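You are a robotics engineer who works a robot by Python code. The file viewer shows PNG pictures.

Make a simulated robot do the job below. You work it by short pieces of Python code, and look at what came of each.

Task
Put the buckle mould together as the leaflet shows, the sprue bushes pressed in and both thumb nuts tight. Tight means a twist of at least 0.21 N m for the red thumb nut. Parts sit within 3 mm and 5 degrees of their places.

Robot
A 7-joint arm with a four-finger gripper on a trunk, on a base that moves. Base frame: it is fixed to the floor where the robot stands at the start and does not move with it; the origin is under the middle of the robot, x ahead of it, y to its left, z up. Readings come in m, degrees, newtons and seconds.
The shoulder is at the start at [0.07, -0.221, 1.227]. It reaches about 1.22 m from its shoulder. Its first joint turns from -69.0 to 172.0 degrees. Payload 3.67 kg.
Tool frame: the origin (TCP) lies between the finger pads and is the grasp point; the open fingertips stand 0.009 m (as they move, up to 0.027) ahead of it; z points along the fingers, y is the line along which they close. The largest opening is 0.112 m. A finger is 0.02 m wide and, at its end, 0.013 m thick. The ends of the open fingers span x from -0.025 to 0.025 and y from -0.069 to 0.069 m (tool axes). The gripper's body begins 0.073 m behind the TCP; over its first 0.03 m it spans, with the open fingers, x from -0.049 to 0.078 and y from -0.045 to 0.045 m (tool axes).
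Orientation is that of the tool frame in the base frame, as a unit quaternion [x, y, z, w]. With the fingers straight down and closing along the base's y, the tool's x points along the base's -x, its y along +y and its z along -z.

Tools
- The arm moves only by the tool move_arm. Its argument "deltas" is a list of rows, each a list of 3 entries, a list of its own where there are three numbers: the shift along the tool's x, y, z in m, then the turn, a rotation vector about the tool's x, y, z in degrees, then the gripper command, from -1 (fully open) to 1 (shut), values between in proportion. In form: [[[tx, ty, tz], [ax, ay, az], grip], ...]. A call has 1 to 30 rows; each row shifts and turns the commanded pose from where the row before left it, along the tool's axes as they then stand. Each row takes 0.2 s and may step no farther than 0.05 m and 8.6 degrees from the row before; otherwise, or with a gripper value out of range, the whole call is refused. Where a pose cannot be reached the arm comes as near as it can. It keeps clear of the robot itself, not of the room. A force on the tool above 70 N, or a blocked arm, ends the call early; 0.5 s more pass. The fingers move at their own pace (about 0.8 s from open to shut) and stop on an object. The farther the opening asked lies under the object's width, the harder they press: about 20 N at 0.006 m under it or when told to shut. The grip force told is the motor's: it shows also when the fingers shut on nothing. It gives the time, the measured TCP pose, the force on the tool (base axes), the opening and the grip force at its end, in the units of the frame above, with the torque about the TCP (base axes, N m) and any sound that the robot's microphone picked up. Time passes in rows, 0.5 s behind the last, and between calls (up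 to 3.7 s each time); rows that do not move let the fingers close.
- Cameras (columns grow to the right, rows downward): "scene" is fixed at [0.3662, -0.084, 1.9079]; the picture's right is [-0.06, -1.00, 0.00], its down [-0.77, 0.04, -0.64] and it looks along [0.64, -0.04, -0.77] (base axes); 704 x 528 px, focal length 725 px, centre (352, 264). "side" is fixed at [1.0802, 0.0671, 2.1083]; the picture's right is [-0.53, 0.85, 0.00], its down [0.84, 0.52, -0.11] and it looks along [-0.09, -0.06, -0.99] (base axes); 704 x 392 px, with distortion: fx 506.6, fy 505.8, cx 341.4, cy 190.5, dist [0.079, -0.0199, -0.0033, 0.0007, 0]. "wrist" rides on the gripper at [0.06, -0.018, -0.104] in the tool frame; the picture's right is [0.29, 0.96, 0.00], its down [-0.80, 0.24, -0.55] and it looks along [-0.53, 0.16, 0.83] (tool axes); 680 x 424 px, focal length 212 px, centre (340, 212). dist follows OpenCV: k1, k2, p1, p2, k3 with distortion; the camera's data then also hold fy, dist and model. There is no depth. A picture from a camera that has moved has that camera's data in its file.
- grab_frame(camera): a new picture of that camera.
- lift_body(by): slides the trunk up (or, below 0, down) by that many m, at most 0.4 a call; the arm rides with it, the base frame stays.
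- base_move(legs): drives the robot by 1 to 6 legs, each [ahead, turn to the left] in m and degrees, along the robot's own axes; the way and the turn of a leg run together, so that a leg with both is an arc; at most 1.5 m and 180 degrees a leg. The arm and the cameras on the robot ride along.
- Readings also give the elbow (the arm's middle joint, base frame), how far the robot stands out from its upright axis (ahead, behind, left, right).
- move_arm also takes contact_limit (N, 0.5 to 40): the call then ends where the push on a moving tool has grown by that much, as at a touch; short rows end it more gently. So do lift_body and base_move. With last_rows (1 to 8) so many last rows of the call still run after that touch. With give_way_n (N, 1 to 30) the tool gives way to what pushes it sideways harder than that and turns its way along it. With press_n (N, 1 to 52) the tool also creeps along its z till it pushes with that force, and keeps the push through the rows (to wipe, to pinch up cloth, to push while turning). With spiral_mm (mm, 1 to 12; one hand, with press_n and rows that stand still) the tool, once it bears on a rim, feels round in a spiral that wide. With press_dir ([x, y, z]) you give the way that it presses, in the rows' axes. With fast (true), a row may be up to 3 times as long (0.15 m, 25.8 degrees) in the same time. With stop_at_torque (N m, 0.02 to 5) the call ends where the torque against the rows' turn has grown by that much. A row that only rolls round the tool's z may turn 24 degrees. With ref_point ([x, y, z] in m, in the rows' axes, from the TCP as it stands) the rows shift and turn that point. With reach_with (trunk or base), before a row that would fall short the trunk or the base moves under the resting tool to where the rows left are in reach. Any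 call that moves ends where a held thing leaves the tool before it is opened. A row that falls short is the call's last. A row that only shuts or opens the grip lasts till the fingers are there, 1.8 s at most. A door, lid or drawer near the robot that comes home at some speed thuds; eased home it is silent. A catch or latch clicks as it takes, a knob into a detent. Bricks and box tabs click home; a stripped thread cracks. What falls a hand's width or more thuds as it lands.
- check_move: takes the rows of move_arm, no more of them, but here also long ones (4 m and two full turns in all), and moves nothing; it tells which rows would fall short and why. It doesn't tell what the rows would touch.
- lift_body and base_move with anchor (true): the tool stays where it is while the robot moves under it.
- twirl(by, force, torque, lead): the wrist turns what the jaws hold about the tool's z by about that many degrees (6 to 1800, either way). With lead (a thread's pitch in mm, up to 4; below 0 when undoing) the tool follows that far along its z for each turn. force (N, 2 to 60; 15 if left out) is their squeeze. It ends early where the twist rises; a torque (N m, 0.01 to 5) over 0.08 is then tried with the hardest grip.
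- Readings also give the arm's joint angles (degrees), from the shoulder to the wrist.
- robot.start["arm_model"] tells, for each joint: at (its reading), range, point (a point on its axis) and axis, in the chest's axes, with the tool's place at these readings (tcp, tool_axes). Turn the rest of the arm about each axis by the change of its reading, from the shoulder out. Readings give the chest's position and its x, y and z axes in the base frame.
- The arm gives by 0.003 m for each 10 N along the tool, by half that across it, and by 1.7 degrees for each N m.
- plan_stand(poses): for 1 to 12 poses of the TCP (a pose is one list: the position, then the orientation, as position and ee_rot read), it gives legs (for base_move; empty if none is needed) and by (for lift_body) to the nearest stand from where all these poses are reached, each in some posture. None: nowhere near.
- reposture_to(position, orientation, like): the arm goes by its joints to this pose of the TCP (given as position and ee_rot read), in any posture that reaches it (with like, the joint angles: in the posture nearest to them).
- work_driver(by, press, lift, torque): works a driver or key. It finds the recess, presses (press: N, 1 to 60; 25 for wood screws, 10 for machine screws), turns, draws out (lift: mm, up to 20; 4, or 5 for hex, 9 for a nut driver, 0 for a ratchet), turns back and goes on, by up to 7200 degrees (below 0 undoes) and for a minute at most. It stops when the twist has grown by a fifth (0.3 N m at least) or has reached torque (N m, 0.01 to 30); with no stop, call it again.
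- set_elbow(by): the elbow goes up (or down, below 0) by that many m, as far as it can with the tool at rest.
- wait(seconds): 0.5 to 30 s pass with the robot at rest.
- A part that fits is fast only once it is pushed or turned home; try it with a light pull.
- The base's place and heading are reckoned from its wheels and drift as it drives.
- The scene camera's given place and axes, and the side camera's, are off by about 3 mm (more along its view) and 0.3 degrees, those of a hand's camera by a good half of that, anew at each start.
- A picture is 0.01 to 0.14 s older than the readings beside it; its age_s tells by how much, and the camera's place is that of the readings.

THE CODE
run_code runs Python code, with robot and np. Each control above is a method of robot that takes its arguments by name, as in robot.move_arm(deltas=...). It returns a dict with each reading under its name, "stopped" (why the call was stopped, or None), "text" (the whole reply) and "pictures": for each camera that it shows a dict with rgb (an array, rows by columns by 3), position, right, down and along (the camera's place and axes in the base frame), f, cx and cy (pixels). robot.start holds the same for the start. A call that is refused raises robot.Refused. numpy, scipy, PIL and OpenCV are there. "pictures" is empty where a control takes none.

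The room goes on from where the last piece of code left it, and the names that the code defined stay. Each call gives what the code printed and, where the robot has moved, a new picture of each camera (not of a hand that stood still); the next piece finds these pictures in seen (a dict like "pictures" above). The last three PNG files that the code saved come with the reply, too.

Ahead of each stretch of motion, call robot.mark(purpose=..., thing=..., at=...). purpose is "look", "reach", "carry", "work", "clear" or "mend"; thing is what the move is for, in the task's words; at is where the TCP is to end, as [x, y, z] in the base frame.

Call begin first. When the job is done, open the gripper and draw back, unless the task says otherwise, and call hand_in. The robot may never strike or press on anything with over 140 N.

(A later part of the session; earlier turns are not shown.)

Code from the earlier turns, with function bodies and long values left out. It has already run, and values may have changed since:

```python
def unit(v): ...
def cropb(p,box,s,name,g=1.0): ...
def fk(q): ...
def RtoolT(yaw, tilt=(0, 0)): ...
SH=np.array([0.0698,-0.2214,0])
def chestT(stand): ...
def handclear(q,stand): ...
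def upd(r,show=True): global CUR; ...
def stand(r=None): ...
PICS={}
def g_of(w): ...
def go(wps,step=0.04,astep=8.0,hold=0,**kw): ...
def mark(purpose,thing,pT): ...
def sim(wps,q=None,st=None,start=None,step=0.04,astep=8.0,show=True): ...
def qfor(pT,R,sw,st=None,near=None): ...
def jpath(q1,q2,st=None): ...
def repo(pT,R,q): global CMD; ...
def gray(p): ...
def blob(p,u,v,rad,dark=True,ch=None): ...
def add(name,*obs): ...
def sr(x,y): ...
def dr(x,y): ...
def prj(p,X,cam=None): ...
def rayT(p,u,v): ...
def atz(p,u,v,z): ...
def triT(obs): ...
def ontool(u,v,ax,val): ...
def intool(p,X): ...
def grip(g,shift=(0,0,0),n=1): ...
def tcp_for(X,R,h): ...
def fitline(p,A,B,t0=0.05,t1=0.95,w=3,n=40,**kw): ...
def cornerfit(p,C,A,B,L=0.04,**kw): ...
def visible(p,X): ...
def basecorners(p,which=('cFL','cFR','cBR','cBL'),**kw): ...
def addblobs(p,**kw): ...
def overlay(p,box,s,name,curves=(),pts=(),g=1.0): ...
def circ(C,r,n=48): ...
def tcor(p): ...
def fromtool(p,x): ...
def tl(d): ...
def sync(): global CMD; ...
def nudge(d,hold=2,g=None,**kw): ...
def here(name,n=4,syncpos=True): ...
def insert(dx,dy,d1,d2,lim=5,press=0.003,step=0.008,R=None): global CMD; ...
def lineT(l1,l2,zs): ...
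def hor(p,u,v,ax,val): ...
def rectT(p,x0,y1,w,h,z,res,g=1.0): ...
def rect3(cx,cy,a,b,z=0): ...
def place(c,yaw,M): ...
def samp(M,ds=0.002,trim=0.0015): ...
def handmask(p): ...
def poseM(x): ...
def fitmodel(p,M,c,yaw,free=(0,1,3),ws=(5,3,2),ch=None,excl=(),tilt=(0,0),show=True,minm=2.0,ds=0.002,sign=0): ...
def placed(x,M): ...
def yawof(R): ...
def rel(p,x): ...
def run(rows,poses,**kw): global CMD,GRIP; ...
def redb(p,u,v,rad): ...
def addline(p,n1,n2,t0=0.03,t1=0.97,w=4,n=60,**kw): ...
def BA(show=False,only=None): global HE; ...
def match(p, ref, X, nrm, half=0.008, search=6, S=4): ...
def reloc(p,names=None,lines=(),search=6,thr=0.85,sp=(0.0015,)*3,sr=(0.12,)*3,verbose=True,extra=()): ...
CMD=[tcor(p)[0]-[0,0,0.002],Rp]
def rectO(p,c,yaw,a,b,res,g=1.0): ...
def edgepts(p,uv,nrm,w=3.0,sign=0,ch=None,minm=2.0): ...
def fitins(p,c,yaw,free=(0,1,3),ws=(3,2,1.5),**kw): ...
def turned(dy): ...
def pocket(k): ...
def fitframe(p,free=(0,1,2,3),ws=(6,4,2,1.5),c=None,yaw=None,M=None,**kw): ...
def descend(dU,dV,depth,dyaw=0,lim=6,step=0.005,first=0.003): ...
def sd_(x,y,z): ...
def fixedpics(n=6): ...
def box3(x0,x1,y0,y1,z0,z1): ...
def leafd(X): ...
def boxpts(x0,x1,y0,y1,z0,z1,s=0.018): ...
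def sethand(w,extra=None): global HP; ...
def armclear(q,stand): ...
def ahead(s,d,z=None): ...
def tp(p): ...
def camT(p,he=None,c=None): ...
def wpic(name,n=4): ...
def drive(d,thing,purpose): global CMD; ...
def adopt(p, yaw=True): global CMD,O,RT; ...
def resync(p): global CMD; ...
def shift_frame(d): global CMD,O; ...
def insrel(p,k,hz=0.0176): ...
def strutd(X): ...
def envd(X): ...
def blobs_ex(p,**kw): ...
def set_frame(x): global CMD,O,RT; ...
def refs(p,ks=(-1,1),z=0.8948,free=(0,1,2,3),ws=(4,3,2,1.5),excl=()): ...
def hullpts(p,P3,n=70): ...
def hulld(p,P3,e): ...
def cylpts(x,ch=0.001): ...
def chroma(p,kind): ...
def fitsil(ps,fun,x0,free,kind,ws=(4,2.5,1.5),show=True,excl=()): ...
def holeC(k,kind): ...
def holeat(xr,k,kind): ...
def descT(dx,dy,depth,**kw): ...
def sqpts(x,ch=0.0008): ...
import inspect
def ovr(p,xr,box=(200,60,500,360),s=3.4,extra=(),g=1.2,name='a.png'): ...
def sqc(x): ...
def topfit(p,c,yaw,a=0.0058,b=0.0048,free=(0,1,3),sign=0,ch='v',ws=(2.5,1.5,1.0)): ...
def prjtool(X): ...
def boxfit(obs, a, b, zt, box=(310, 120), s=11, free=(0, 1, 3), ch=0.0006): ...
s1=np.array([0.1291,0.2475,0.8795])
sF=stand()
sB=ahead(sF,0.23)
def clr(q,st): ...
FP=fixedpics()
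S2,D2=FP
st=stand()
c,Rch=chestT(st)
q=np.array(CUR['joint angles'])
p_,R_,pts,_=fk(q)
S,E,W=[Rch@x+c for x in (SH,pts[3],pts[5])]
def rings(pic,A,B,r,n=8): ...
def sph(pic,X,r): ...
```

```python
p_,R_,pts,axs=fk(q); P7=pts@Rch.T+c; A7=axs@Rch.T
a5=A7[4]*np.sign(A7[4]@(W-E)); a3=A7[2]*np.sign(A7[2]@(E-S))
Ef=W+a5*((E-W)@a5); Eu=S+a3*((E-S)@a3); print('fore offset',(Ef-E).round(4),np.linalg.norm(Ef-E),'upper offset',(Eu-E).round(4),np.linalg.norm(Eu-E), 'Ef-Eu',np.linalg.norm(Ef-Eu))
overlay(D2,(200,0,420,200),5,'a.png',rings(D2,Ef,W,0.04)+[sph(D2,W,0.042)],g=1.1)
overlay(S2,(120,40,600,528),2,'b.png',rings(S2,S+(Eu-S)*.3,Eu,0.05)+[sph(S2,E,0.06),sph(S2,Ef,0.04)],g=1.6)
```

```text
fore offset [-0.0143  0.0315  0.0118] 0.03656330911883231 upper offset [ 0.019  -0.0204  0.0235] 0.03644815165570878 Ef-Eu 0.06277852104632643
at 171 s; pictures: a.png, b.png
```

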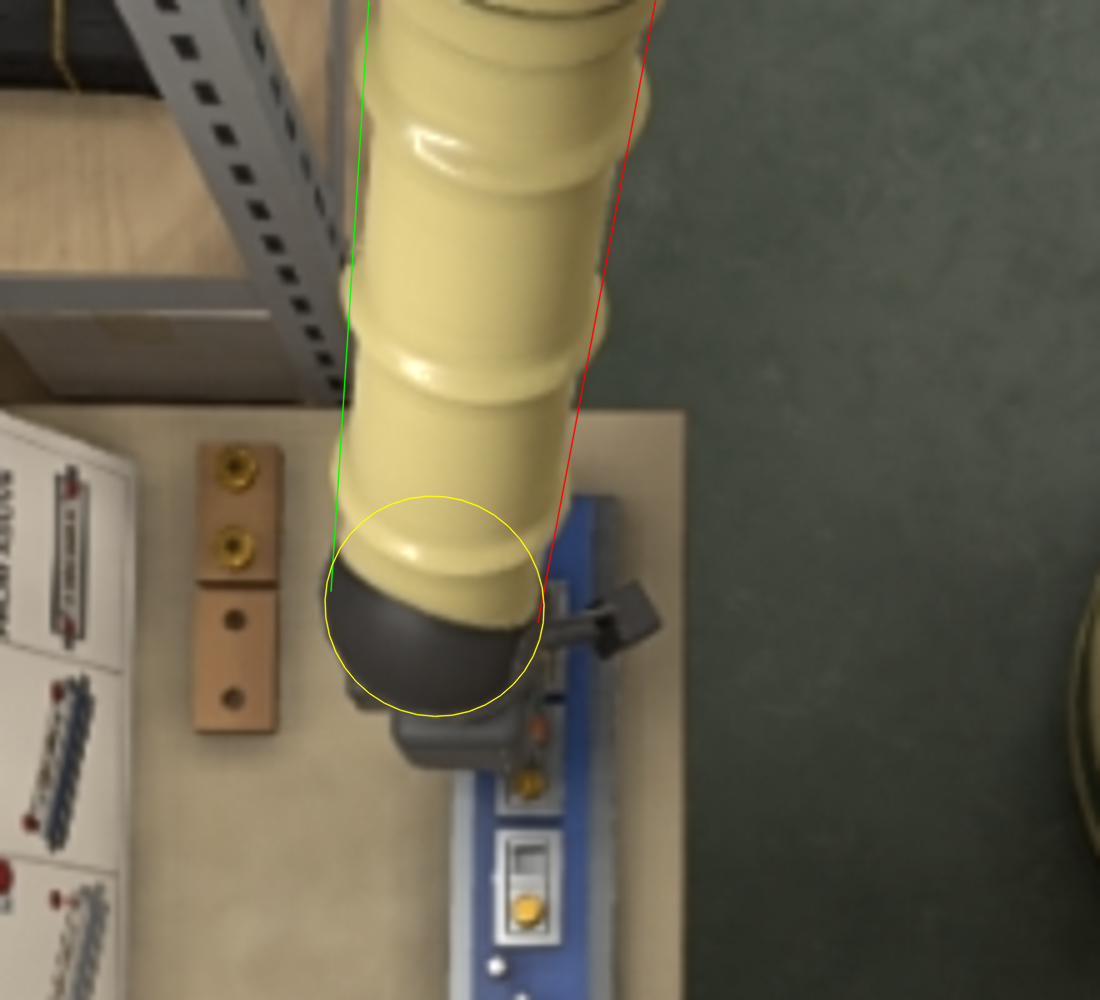

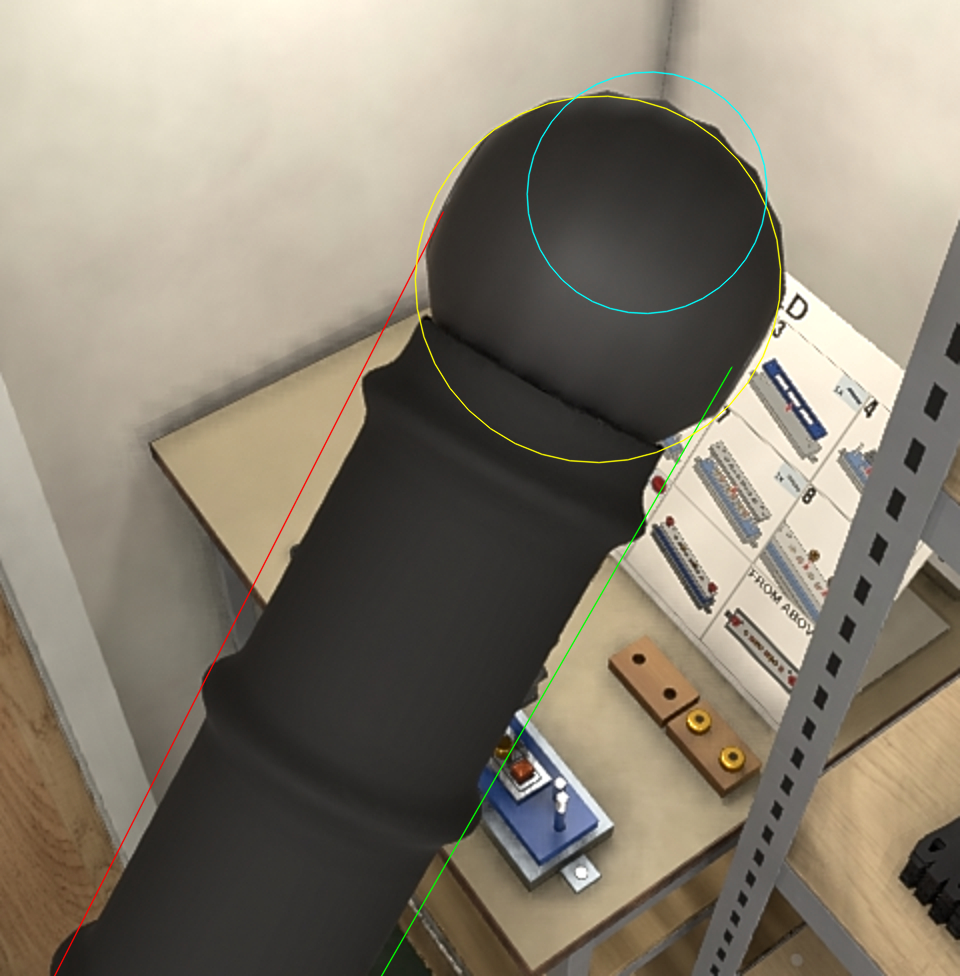

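```python
def armpts(q,st):
    c,Rch=chestT(st); p,R,pts,axs=fk(q); S,E,W,P_=[Rch@x+c for x in (SH,pts[3],pts[5],p-R[:,2]*0.15)]; A7=axs@Rch.T
    a5=A7[4]*np.sign(A7[4]@(W-E)); a3=A7[2]*np.sign(A7[2]@(E-S)); Ef=W+a5*((E-W)@a5+0.04); Eu=S+a3*((E-S)@a3-0.04)
    t=np.linspace(0,1,36)[:,None]
    X=np.vstack([S+(Eu-S)*t[::2],[E],Ef+(W-Ef)*t,W+(P_-W)*t[::5]]); rad=np.r_[np.full(18,0.054),0.064,np.full(36,0.045),np.linspace(.044,.036,8)]
    return X,rad,E
def armclear(q,stand):
    X,rad,E=armpts(q,stand); d=envd(X); m={k:(v-rad).min() for k,v in d.items()}; k=min(m,key=m.get); return m[k],k,E
def clr(q,st):
    X,rad,E=armpts(q,st); d=envd(X); return {k:int((v-rad).min()*1000) for k,v in d.items() if k in('leaf','rack','shelf','rw')},E
for zc in (1.227,1.15):
  for (U,V,Zt,tl_) in ((0.4145,0.53,0.878,0),(0.4145,0.545,0.95,0),(0.4145,0.56,1.05,10),(0.4145,0.55,1.12,25),(0.4145,0.50,1.18,30),(0.4145,0.43,1.18,25),(0.41,0.3,1.1,10)):
    out=[]
    for sw in (-20,-10,0,8):
        st=ahead(sF,0.23,zc); q=qfor([U,V,Zt],RtoolT(180,(tl_,0)),sw,st)
        out.append('--' if q is None else '%s h%d'%(clr(q,st)[0],handclear(q,st)[0]*1000))
    print(zc,(V,Zt,tl_),' | '.join(out).replace("'",'').replace(': ',' '))
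print(RtoolT(180,(20,0))[:,2])
for yw in (180,360):
    print(qfor([0.4145,0.53,0.878],RtoolT(yw),0,sB).round(0),qfor([0.4067,0.079,0.93],RtoolT(yw),0,sF).round(0))
```

```text
1.227 (0.53, 0.878, 0) {rw 60, rack 156, leaf 17, shelf 55} h51 | {rw 60, rack 118, leaf 21, shelf 38} h51 | {rw 60, rack 71, leaf 22, shelf 32} h51 | {rw 60, rack 31, leaf 23, shelf 35} h51
1.227 (0.545, 0.95, 0) {rw 45, rack 156, leaf 70, shelf 28} h44 | {rw 45, rack 118, leaf 70, shelf 10} h44 | {rw 45, rack 69, leaf 70, shelf 0} h44 | {rw 45, rack 28, leaf 70, shelf 0} h44
1.227 (0.56, 1.05, 10) {rw 66, rack 156, leaf 90, shelf -3} h41 | {rw 66, rack 121, leaf 90, shelf -19} h41 | {rw 66, rack 65, leaf 90, shelf -30} h41 | {rw 66, rack 20, leaf 90, shelf -34} h41
1.227 (0.55, 1.12, 25) {rw 113, rack 156, leaf 110, shelf -2} h50 | {rw 113, rack 132, leaf 110, shelf -16} h50 | {rw 113, rack 71, leaf 110, shelf -24} h50 | {rw 113, rack 22, leaf 110, shelf -30} h50
1.227 (0.5, 1.18, 30) {rw 174, rack 156, leaf 155, shelf 7} h59 | {rw 174, rack 147, leaf 155, shelf -3} h59 | {rw 174, rack 95, leaf 155, shelf -11} h59 | {rw 174, rack 49, leaf 155, shelf -14} h59
1.227 (0.43, 1.18, 25) {rw 233, rack 156, leaf 171, shelf 29} h30 | {rw 233, rack 148, leaf 171, shelf 19} h30 | {rw 233, rack 103, leaf 171, shelf 13} h30 | {rw 233, rack 61, leaf 171, shelf 8} h30
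1.227 (0.3, 1.1, 10) {rw 326, rack 161, leaf 167, shelf 90} h66 | {rw 326, rack 159, leaf 167, shelf 78} h66 | {rw 326, rack 119, leaf 167, shelf 67} h66 | {rw 326, rack 76, leaf 167, shelf 60} h66
1.15 (0.53, 0.878, 0) {rw 60, rack 156, leaf 11, shelf 90} h51 | {rw 60, rack 122, leaf 14, shelf 72} h51 | {rw 60, rack 71, leaf 16, shelf 64} h51 | {rw 60, rack 27, leaf 17, shelf 65} h51
1.15 (0.545, 0.95, 0) {rw 45, rack 156, leaf 66, shelf 70} h44 | {rw 45, rack 120, leaf 68, shelf 54} h44 | {rw 45, rack 66, leaf 69, shelf 45} h44 | {rw 45, rack 23, leaf 70, shelf 44} h44
1.15 (0.56, 1.05, 10) {rw 66, rack 156, leaf 90, shelf 41} h41 | {rw 66, rack 118, leaf 90, shelf 25} h41 | {rw 66, rack 61, leaf 90, shelf 16} h41 | {rw 66, rack 16, leaf 90, shelf 13} h41
1.15 (0.55, 1.12, 25) {rw 113, rack 156, leaf 110, shelf 37} h50 | {rw 113, rack 139, leaf 110, shelf 24} h50 | {rw 113, rack 83, leaf 110, shelf 16} h50 | {rw 113, rack 40, leaf 110, shelf 13} h50
1.15 (0.5, 1.18, 30) {rw 174, rack 156, leaf 155, shelf 40} h59 | {rw 174, rack 141, leaf 155, shelf 30} h59 | {rw 174, rack 95, leaf 155, shelf 24} h59 | {rw 174, rack 55, leaf 155, shelf 21} h59
1.15 (0.43, 1.18, 25) {rw 233, rack 156, leaf 171, shelf 57} h30 | {rw 233, rack 142, leaf 171, shelf 49} h30 | {rw 233, rack 103, leaf 171, shelf 43} h30 | {rw 233, rack 67, leaf 171, shelf 40} h30
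1.15 (0.3, 1.1, 10) {rw 326, rack 161, leaf 167, shelf 122} h66 | {rw 326, rack 152, leaf 167, shelf 112} h66 | {rw 326, rack 119, leaf 167, shelf 103} h66 | --
[ 0.      0.342  -0.9397]
[127.  26. -18.  88.  -0. -35. 101.] [139.   6.  -7. 120.   0. -19. 124.]
[127.  26. -18.  88.  -0. -35. -79.] [139.   6.  -7. 120.   0. -19. -56.]
at 171 s; pictures: none, as the robot has not moved
```

```python
for d in (0.15,0.19,0.23):
  for zc in (1.227,1.17,1.12):
    out=[]
    for sw in (-25,-12,0):
        st=ahead(sF,d,zc)
        qa=qfor([0.4145,0.53,0.876],RtoolT(180),sw,st); qb=qfor([0.4145,0.505,1.15],RtoolT(180),sw,st)
        if qa is None or qb is None: out.append('--'); continue
        a=clr(qa,st)[0]; b=clr(qb,st)[0]; out.append('sw%d leaf %d shelf %d/%d rack %d J2 %d/%d'%(sw,a['leaf'],a['shelf'],b['shelf'],min(a['rack'],b['rack']),qa[1],qb[1]))
    print(d,zc,' | '.join(out))
```

```text
0.15 1.227 sw-25 leaf 4 shelf 122/11 rack 156 J2 12/5 | sw-12 leaf 9 shelf 97/-6 rack 105 J2 18/12 | sw0 leaf 12 shelf 86/-16 rack 50 J2 25/18
0.15 1.17 sw-25 leaf 0 shelf 147/38 rack 156 J2 10/4 | sw-12 leaf 5 shelf 122/22 rack 104 J2 17/11 | sw0 leaf 8 shelf 110/14 rack 48 J2 24/17
0.15 1.12 sw-25 leaf -4 shelf 171/63 rack 156 J2 9/4 | sw-12 leaf 0 shelf 147/48 rack 101 J2 16/10 | sw0 leaf 3 shelf 135/41 rack 44 J2 23/16
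0.19 1.227 sw-25 leaf 9 shelf 93/-4 rack 156 J2 11/4 | sw-12 leaf 14 shelf 67/-22 rack 116 J2 18/11 | sw0 leaf 17 shelf 57/-32 rack 57 J2 25/18
0.19 1.17 sw-25 leaf 5 shelf 119/23 rack 156 J2 10/3 | sw-12 leaf 10 shelf 92/6 rack 119 J2 17/10 | sw0 leaf 12 shelf 81/-2 rack 60 J2 24/16
0.19 1.12 sw-25 leaf 0 shelf 145/49 rack 156 J2 9/3 | sw-12 leaf 5 shelf 118/33 rack 119 J2 16/9 | sw0 leaf 8 shelf 107/25 rack 57 J2 23/15
0.23 1.227 sw-25 leaf 14 shelf 68/-19 rack 156 J2 11/3 | sw-12 leaf 19 shelf 42/-37 rack 126 J2 18/10 | sw0 leaf 21 shelf 33/-43 rack 65 J2 26/17
0.23 1.17 sw-25 leaf 10 shelf 93/9 rack 156 J2 9/2 | sw-12 leaf 14 shelf 66/-7 rack 130 J2 17/9 | sw0 leaf 17 shelf 56/-16 rack 70 J2 24/16
0.23 1.12 sw-25 leaf 5 shelf 119/36 rack 156 J2 8/1 | sw-12 leaf 10 shelf 92/20 rack 134 J2 16/8 | sw0 leaf 12 shelf 81/12 rack 70 J2 23/15
at 171 s; pictures: none, as the robot has not moved
```

```python
sethand(0.024)
Rg=RtoolT(344.6); tg=s1+[0,0,0.0195]-Rg@[0.016,0,0]
wps=[(CMD[0]+[0,0,0.025],),(CMD[0]+[-0.03,0.008,0.046],RtoolT(273),g_of(0.024)),(np.array([0.27,0.15,0.982]),RtoolT(300)),(tg+[0.01,-0.02,0.062],Rg),(tg+[0,0,0.04],)]
q1=sim(wps); q2=sim([(tg,)],q=q1)
Rp=RtoolT(269.6); t1=holeC(-1,'s')+[-0.002,0,0.047+0.008+0.002]-Rp@[0.016,0.0003,0]
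sim([(tg+[0,-0.003,0.045],),(tg+[0.04,-0.04,0.085],RtoolT(335)),(np.array([0.30,0.125,0.992]),RtoolT(285)),(t1+[-0.012,0.006,0.028],Rp),(t1,)],q=q2)
mark('reach','copper core 3',tg)
r=go(wps)
p=here('S1h',syncpos=False)
x=fitsil([p],sqpts,[s1[0],s1[1],0.8795,0.8515,np.radians(-15.4)/10,0.0072,0.006],(0,1,4),'cu',ws=(6,4,2.5,1.5))
print(intool(p,x[:3]).round(4),np.degrees(x[4]*10),yawof(tcor(p)[1]))
overlay(p,(310,100,390,180),11,'a.png',sqc(x),g=1.2); cropb(p,(310,100,390,180),11,'b.png',1.2)
```

```text
sim n=13 arm 58 rack hand 32 leaf lim 25 sw 38 [111.  18.  34.  65. -46. -60.  -7.]
sim n=1 arm 86 leaf hand 12 leaf lim 41 sw 38 [108.  18.  34.  64. -46. -58.  -7.]
sim n=13 arm 60 rack hand 23 leaf lim 30 sw 17 [139.  18.   6. 114. -37. -30.  69.]
t 174.2 stop None pos [ 1.288  -0.1139  0.9361] F [-0.3, 0.5, 0.8] T [0.02, 0.0, -0.02] w 0.0248 0.0 q [110.9, 17.9, 33.7, 64.8, -44.9, -59.9, -8.2] sw 38
   T [0.1154 0.2544 0.9361] err mm [ 1.8  2.7 -2.9] deg [-0.2  -0.16  0.05] FT [-0.  -0.6  0.8] TT [-0.02  0.01 -0.02] chestz 1.2256 []
   pic pose [0.1161 0.2536 0.9369] minus cmd [ 2.4  1.9 -2.1]
sil [ 0.1274  0.2476  0.8795  0.8515 -0.021   0.0072  0.006 ] n 70 inl 57 sd [0.14 0.1  1.74]
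[0.0124 0.0029 0.0575] -12.009561025657915 344.8645075882679
at 174 s; pictures: scene, wrist, side, a.png, b.png
```

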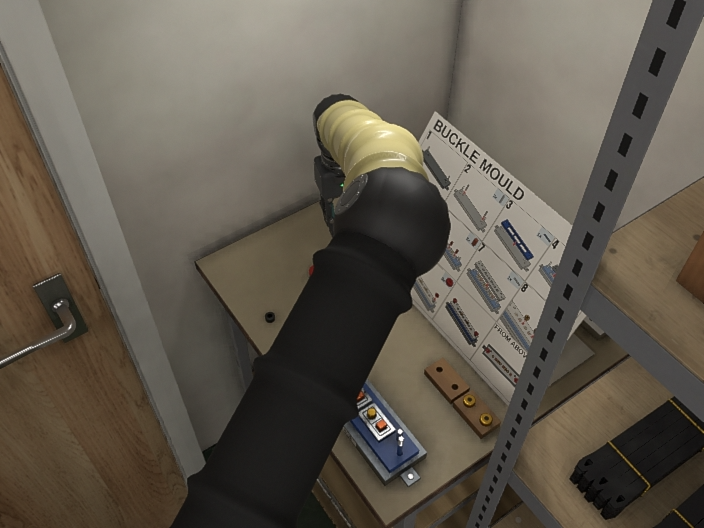

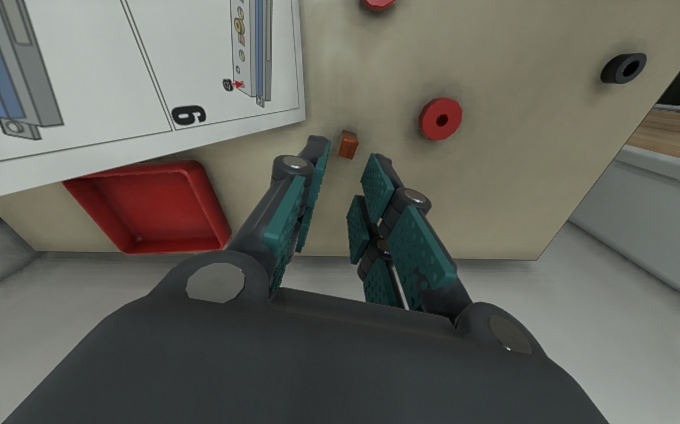

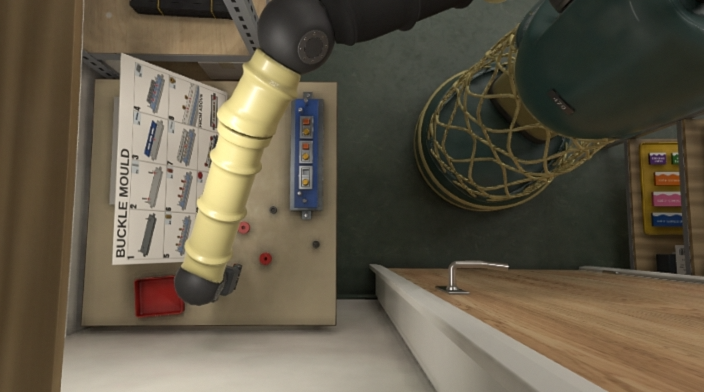

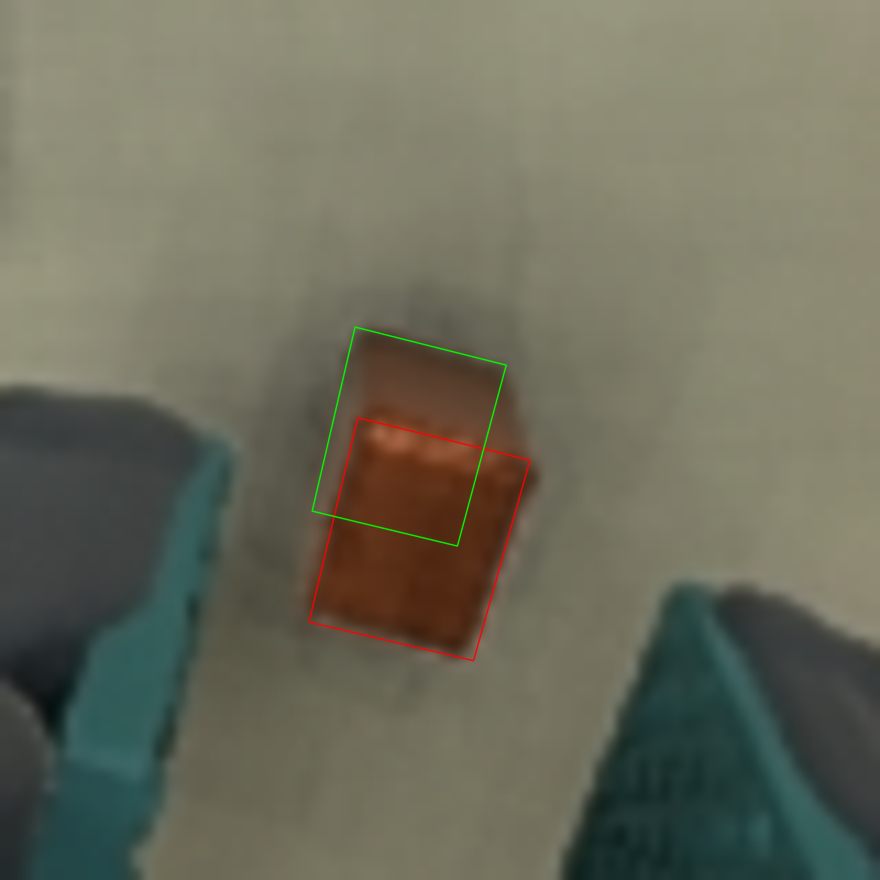

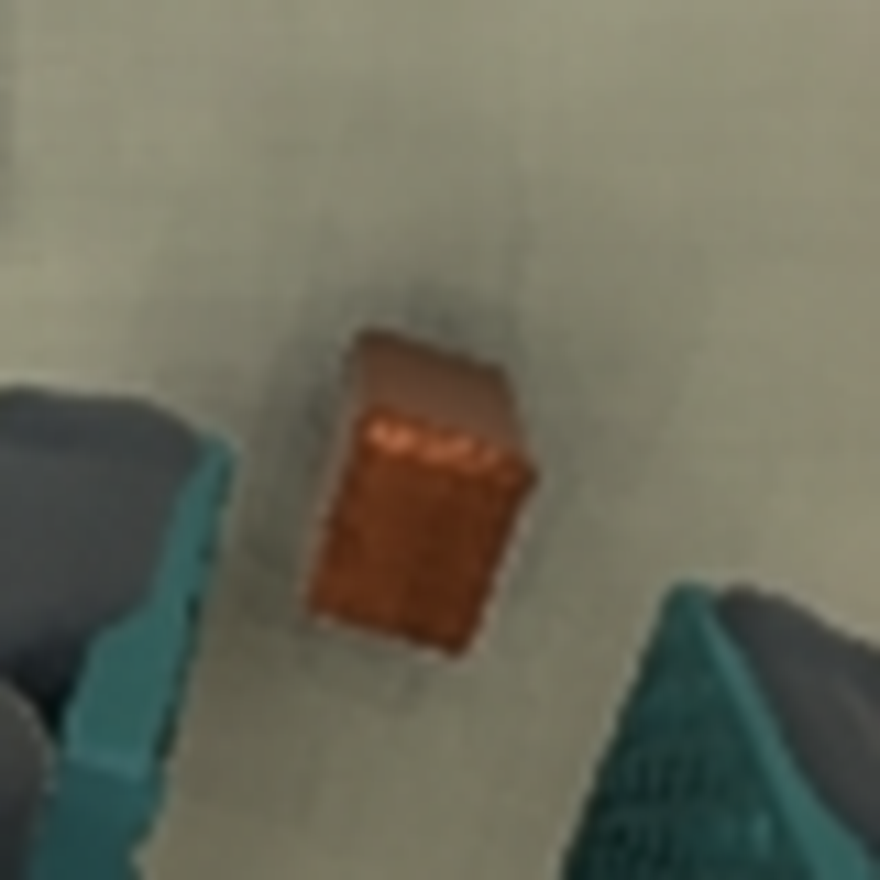

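```python
lc=ontool(305,121,2,0.085); print('leaflet corner in tool',lc.round(4),fromtool(p,lc).round(4))
d=np.array([-0.0030,0.0024,0.0385]); mark('reach','copper core 3',tl(d))
r=go([(tl([d[0],d[1],0.012]),),(tl(d),)],step=0.025)
p=here('S1g',syncpos=False)
X0=fromtool(p,[0.016,0.0003,0.0185]); x=fitsil([p],sqpts,[X0[0],X0[1],X0[2],X0[2]-0.028,np.radians(-15)/10,0.0072,0.006],(0,1,4),'cu',ws=(3,2,1.5))
a=intool(p,x[:3]); print(a.round(4),np.degrees(x[4]*10))
overlay(p,(310,120,390,200),11,'b.png',sqc(x),g=1.5)
assert abs(a[0]-0.016)<0.002 and abs(a[1])<0.0015
r=grip(1.0,(0,float(a[1]*0.8),0),n=1)
p=here('S1c',syncpos=False); cropb(p,(310,120,390,200),11,'a.png',1.5)
```

```text
leaflet corner in tool [ 0.0166 -0.0343  0.085 ] [0.1413 0.2824 0.852 ]
t 175.3 stop None pos [ 1.2913 -0.1102  0.8992] F [0.2, -0.5, 0.1] T [0.0, 0.0, 0.01] w 0.0248 0.0 q [107.7, 17.3, 34.1, 63.3, -46.0, -58.1, -7.8] sw 38
   T [0.1107 0.2531 0.8992] err mm [ 0.5  2.8 -1.3] deg [-0.05 -0.1   0.05] FT [0.1 0.5 0.1] TT [0.   0.   0.01] chestz 1.2283 []
   pic pose [0.1111 0.2535 0.8996] minus cmd [ 0.9  3.3 -0.9]
sil [ 0.1276  0.2479  0.8811  0.8531 -0.021   0.0072  0.006 ] n 70 inl 47 sd [0.12 0.09 1.76]
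[0.0173 0.0011 0.0185] -12.028836699147952
t 176.1 stop None pos [ 1.291  -0.1105  0.8994] F [0.0, 0.5, 1.0] T [0.01, 0.04, 0.02] w 0.0132 19.4 q [107.8, 17.4, 34.1, 63.6, -46.0, -58.0, -7.7] sw 38
   T [0.1111 0.2532 0.8994] err mm [ 1.2  3.8 -1.1] deg [-0.1   0.05  0.05] FT [-0.3 -0.4  1. ] TT [-0.03 -0.03  0.02] chestz 1.2283 []
   pic pose [0.1105 0.2525 0.8991] minus cmd [ 0.6  3.1 -1.4]
at 176 s; pictures: scene, wrist, side, b.png, a.png
```

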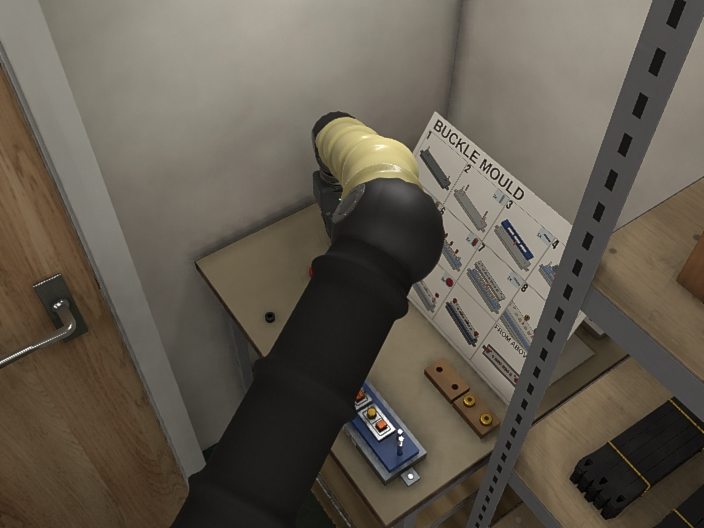

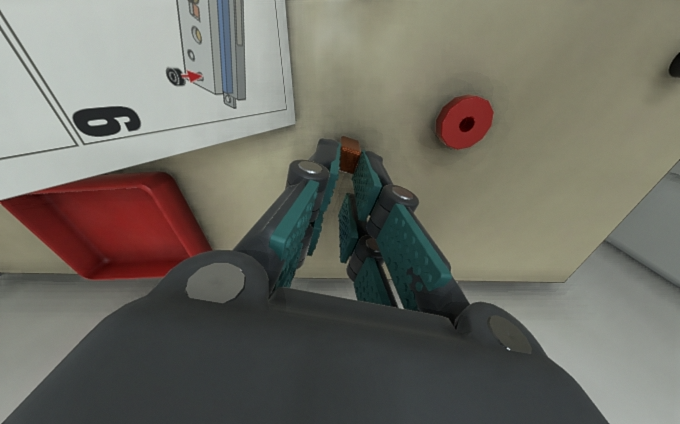

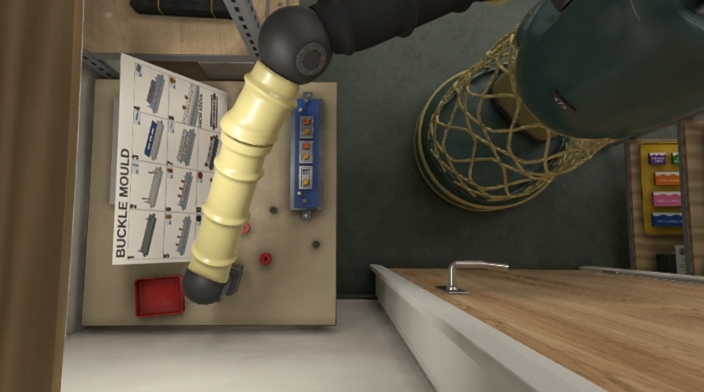

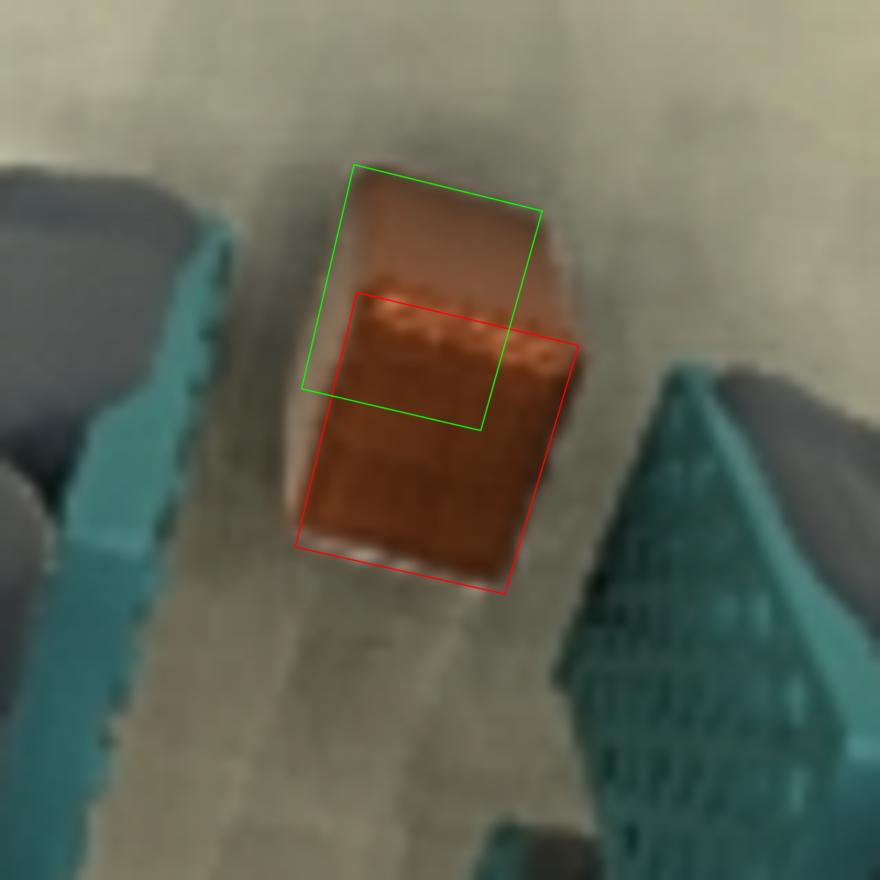

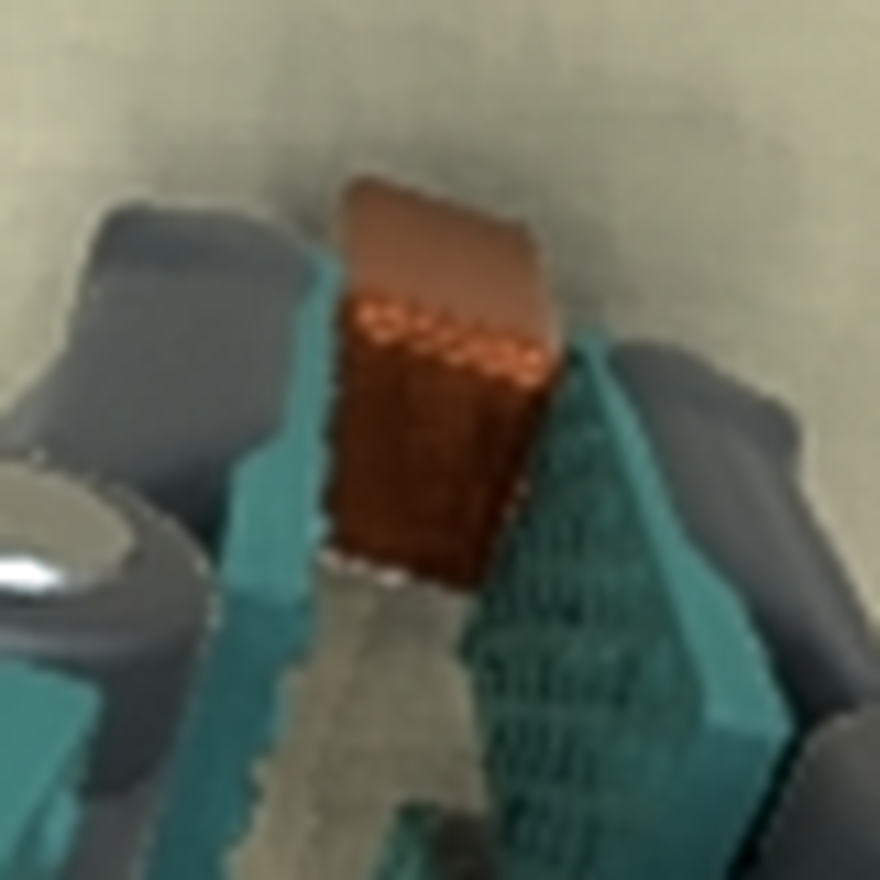

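```python
xb=boxfit([((1,-1,0),(346,172)),((1,1,0),(532,224)),((1,1,1),(567,364)),((-1,1,1),(480,594))],0.0074,0.0064,0.0195)
Rp=RtoolT(269.6); t1=holeC(-1,'s')+[-0.0015,0,0.0475+0.008+0.002]-Rp@[xb[0],0.0003,0]
wps=[(CMD[0]+[0,-0.003,0.045],),(CMD[0]+[0.04,-0.04,0.085],RtoolT(335)),(np.array([0.30,0.125,0.992]),RtoolT(285)),(t1+[-0.012,0.006,0.028],Rp),(t1,)]
sim(wps)
mark('carry','copper core 3',t1)
r=go(wps)
p=here('S1p',syncpos=False)
xr=refs(p,ks=(-1,0,1),ws=(6,4,3,2,1.5))
h=holeat(xr,-1,'s'); print(intool(p,h).round(4)); rel(p,xr)
ovr(p,xr,box=(130,50,470,250),s=4,extra=[circ(h,0.001)])
cropb(p,(310,120,390,200),11,'b.png',1.5)
```

```text
[0.0163 0.0003 0.0195] yaw -0.2 [-0.7 -0.8  0.2 -0.1  0.3 -0.3  0.2  1.4]
sim n=13 arm 62 rack hand 24 leaf lim 30 sw 17 [139.  18.   6. 114. -37. -30.  69.]
t 179.2 stop None pos [ 0.9997 -0.111   0.9476] F [-0.3, -0.1, 0.2] T [0.0, -0.03, 0.01] w 0.0132 20.5 q [138.5, 17.3, 5.4, 114.0, -35.9, -29.1, 68.1] sw 17
   T [0.3564 0.0962 0.9476] err mm [ 0.1  0.5 -4.6] deg [-0.1  -0.05 -0.11] FT [ 0.3 -0.1  0.2] TT [0.02 0.03 0.01] chestz 1.227 []
   pic pose [0.3577 0.0961 0.9471] minus cmd [ 1.4  0.4 -5.1]
fit [0.4071 0.0796 0.8935] yaw -0.34 tilt [0. 0.] inl 251/306 rms 0.30 sd [0.06 0.06 0.19 0.58]
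[ 0.0161 -0.      0.0536]
   in tool [ 0.016  -0.0493  0.0537] x-axis [-0.0017 -1.      0.0022] z-axis [ 0.0035 -0.0022 -1.    ] tool yaw 269.56 tool z [ 0.0022 -0.0036 -1.    ]
at 179 s; pictures: scene, wrist, side, a.png, b.png
```

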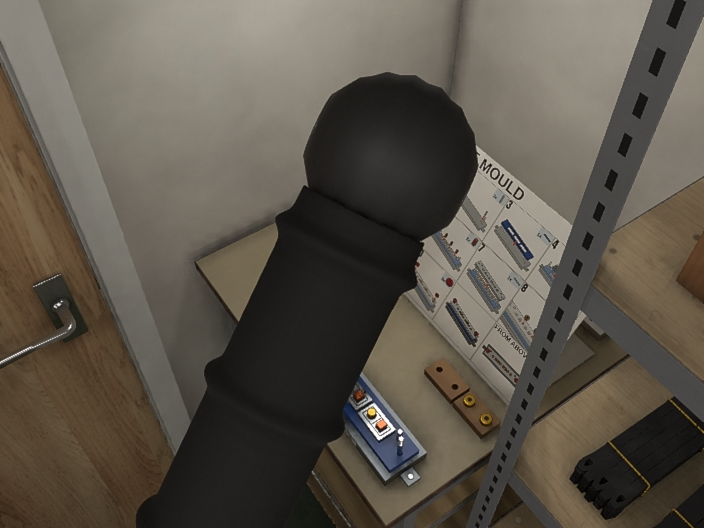

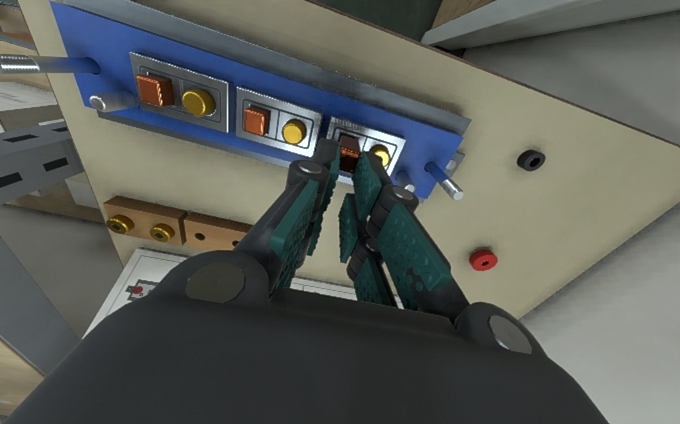

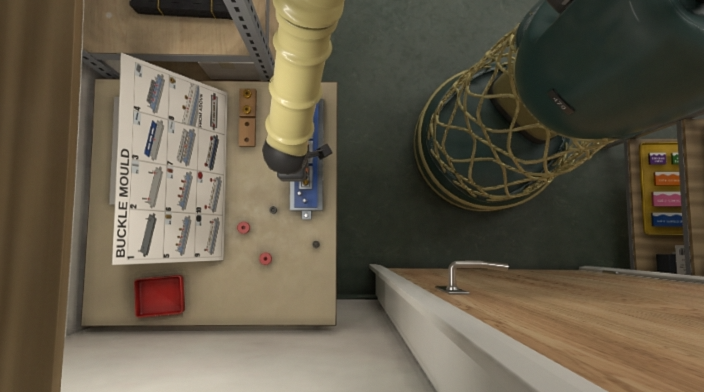

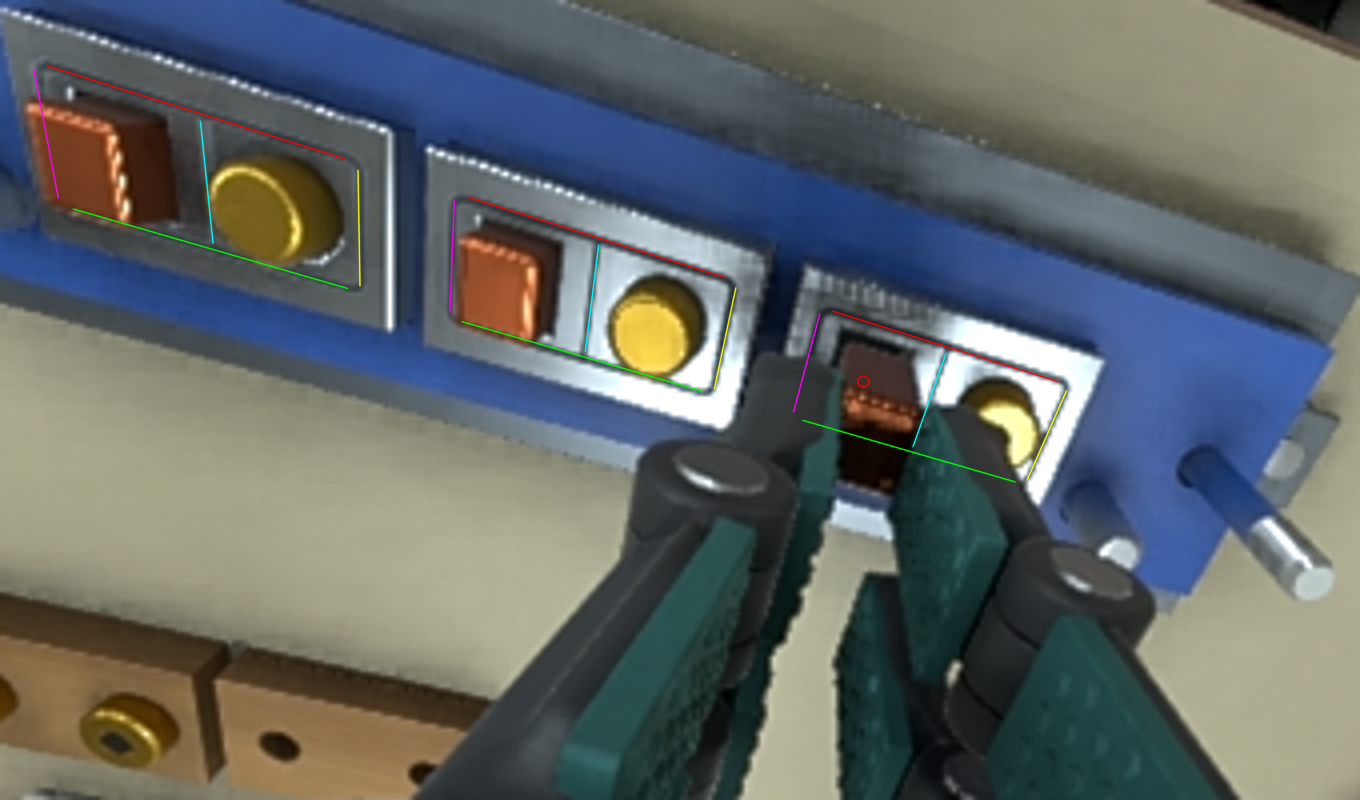

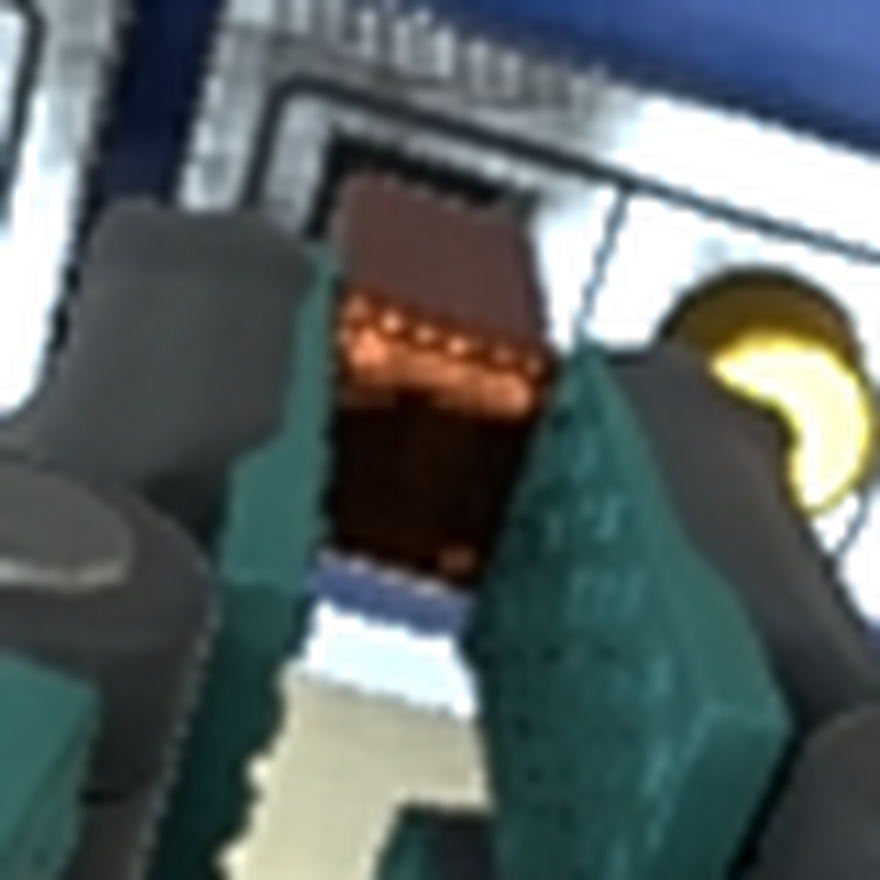

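```python
r=descT(-0.0005,-0.0002,0.0158,lim=5,first=0.002)
p=here('S1i',syncpos=False)
xr=refs(p,ks=(-1,0,1),ws=(4,3,2,1.5))
h=holeat(xr,-1,'s'); a=intool(p,h); print(a.round(4))
cropb(p,(310,120,390,200),11,'b.png',1.5)
if r['stopped'] is None and a[2]<0.040 and np.linalg.norm(r['force'])<3:
    mark('clear','copper core 3',CMD[0])
    r=grip(g_of(0.0175),n=1)
    p=here('S1d',syncpos=False)
    xr=refs(p,ks=(-1,0,1),ws=(3,2,1.5)); h=holeat(xr,-1,'s')
    overlay(p,(130,50,470,250),4,'a.png',sum([sqc(np.array([*holeat(xr,k,'s')[:2],h[2]+0.010,h[2],np.radians(90)/10,0.0074,0.0064]))[:1]+[circ(holeat(xr,k,'r')+[0,0,0.0095],0.0074)] for k in (-1,0,1)],[]),g=1.2)
```

```text
t 180.5 stop None pos [ 0.9992 -0.1124  0.9331] F [0.1, 0.3, -0.7] T [0.02, -0.01, 0.01] w 0.0132 19.5 q [136.9, 17.3, 5.2, 113.6, -36.6, -27.8, 68.6] sw 16
   T [0.3576 0.0971 0.9331] err mm [ 1.1  0.9 -3.3] deg [-0.16  0.05 -0.05] FT [-0.2 -0.2 -0.7] TT [-0.01  0.02  0.01] chestz 1.2275 []
   went down 14.5 mm
   pic pose [0.3595 0.0962 0.9326] minus cmd [ 3.  -0.  -3.8]
fit [0.4085 0.079  0.893 ] yaw -0.59 tilt [0. 0.] inl 283/309 rms 0.29 sd [0.07 0.05 0.17 0.46]
[0.0166 0.0002 0.0396]
t 181.5 stop None pos [ 0.9999 -0.1137  0.9338] F [-0.2, -0.6, 0.1] T [0.01, 0.0, -0.03] w 0.0174 0.0 q [136.9, 17.4, 5.3, 113.6, -36.6, -27.9, 68.5] sw 16
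   T [0.3577 0.0986 0.9338] err mm [ 1.2  2.4 -2.6] deg [-0.16  0.05 -0.05] FT [0.5 0.4 0.1] TT [-0.01  0.01 -0.03] chestz 1.2276 ['mean force: [0.12, 0.21, -0.4]']
   pic pose [0.3579 0.0976 0.9333] minus cmd [ 1.4  1.4 -3.1]
fit [0.4067 0.0799 0.893 ] yaw -0.62 tilt [0. 0.] inl 303/322 rms 0.30 sd [0.06 0.05 0.15 0.48]
at 182 s; pictures: scene, wrist, side, b.png, a.png
```

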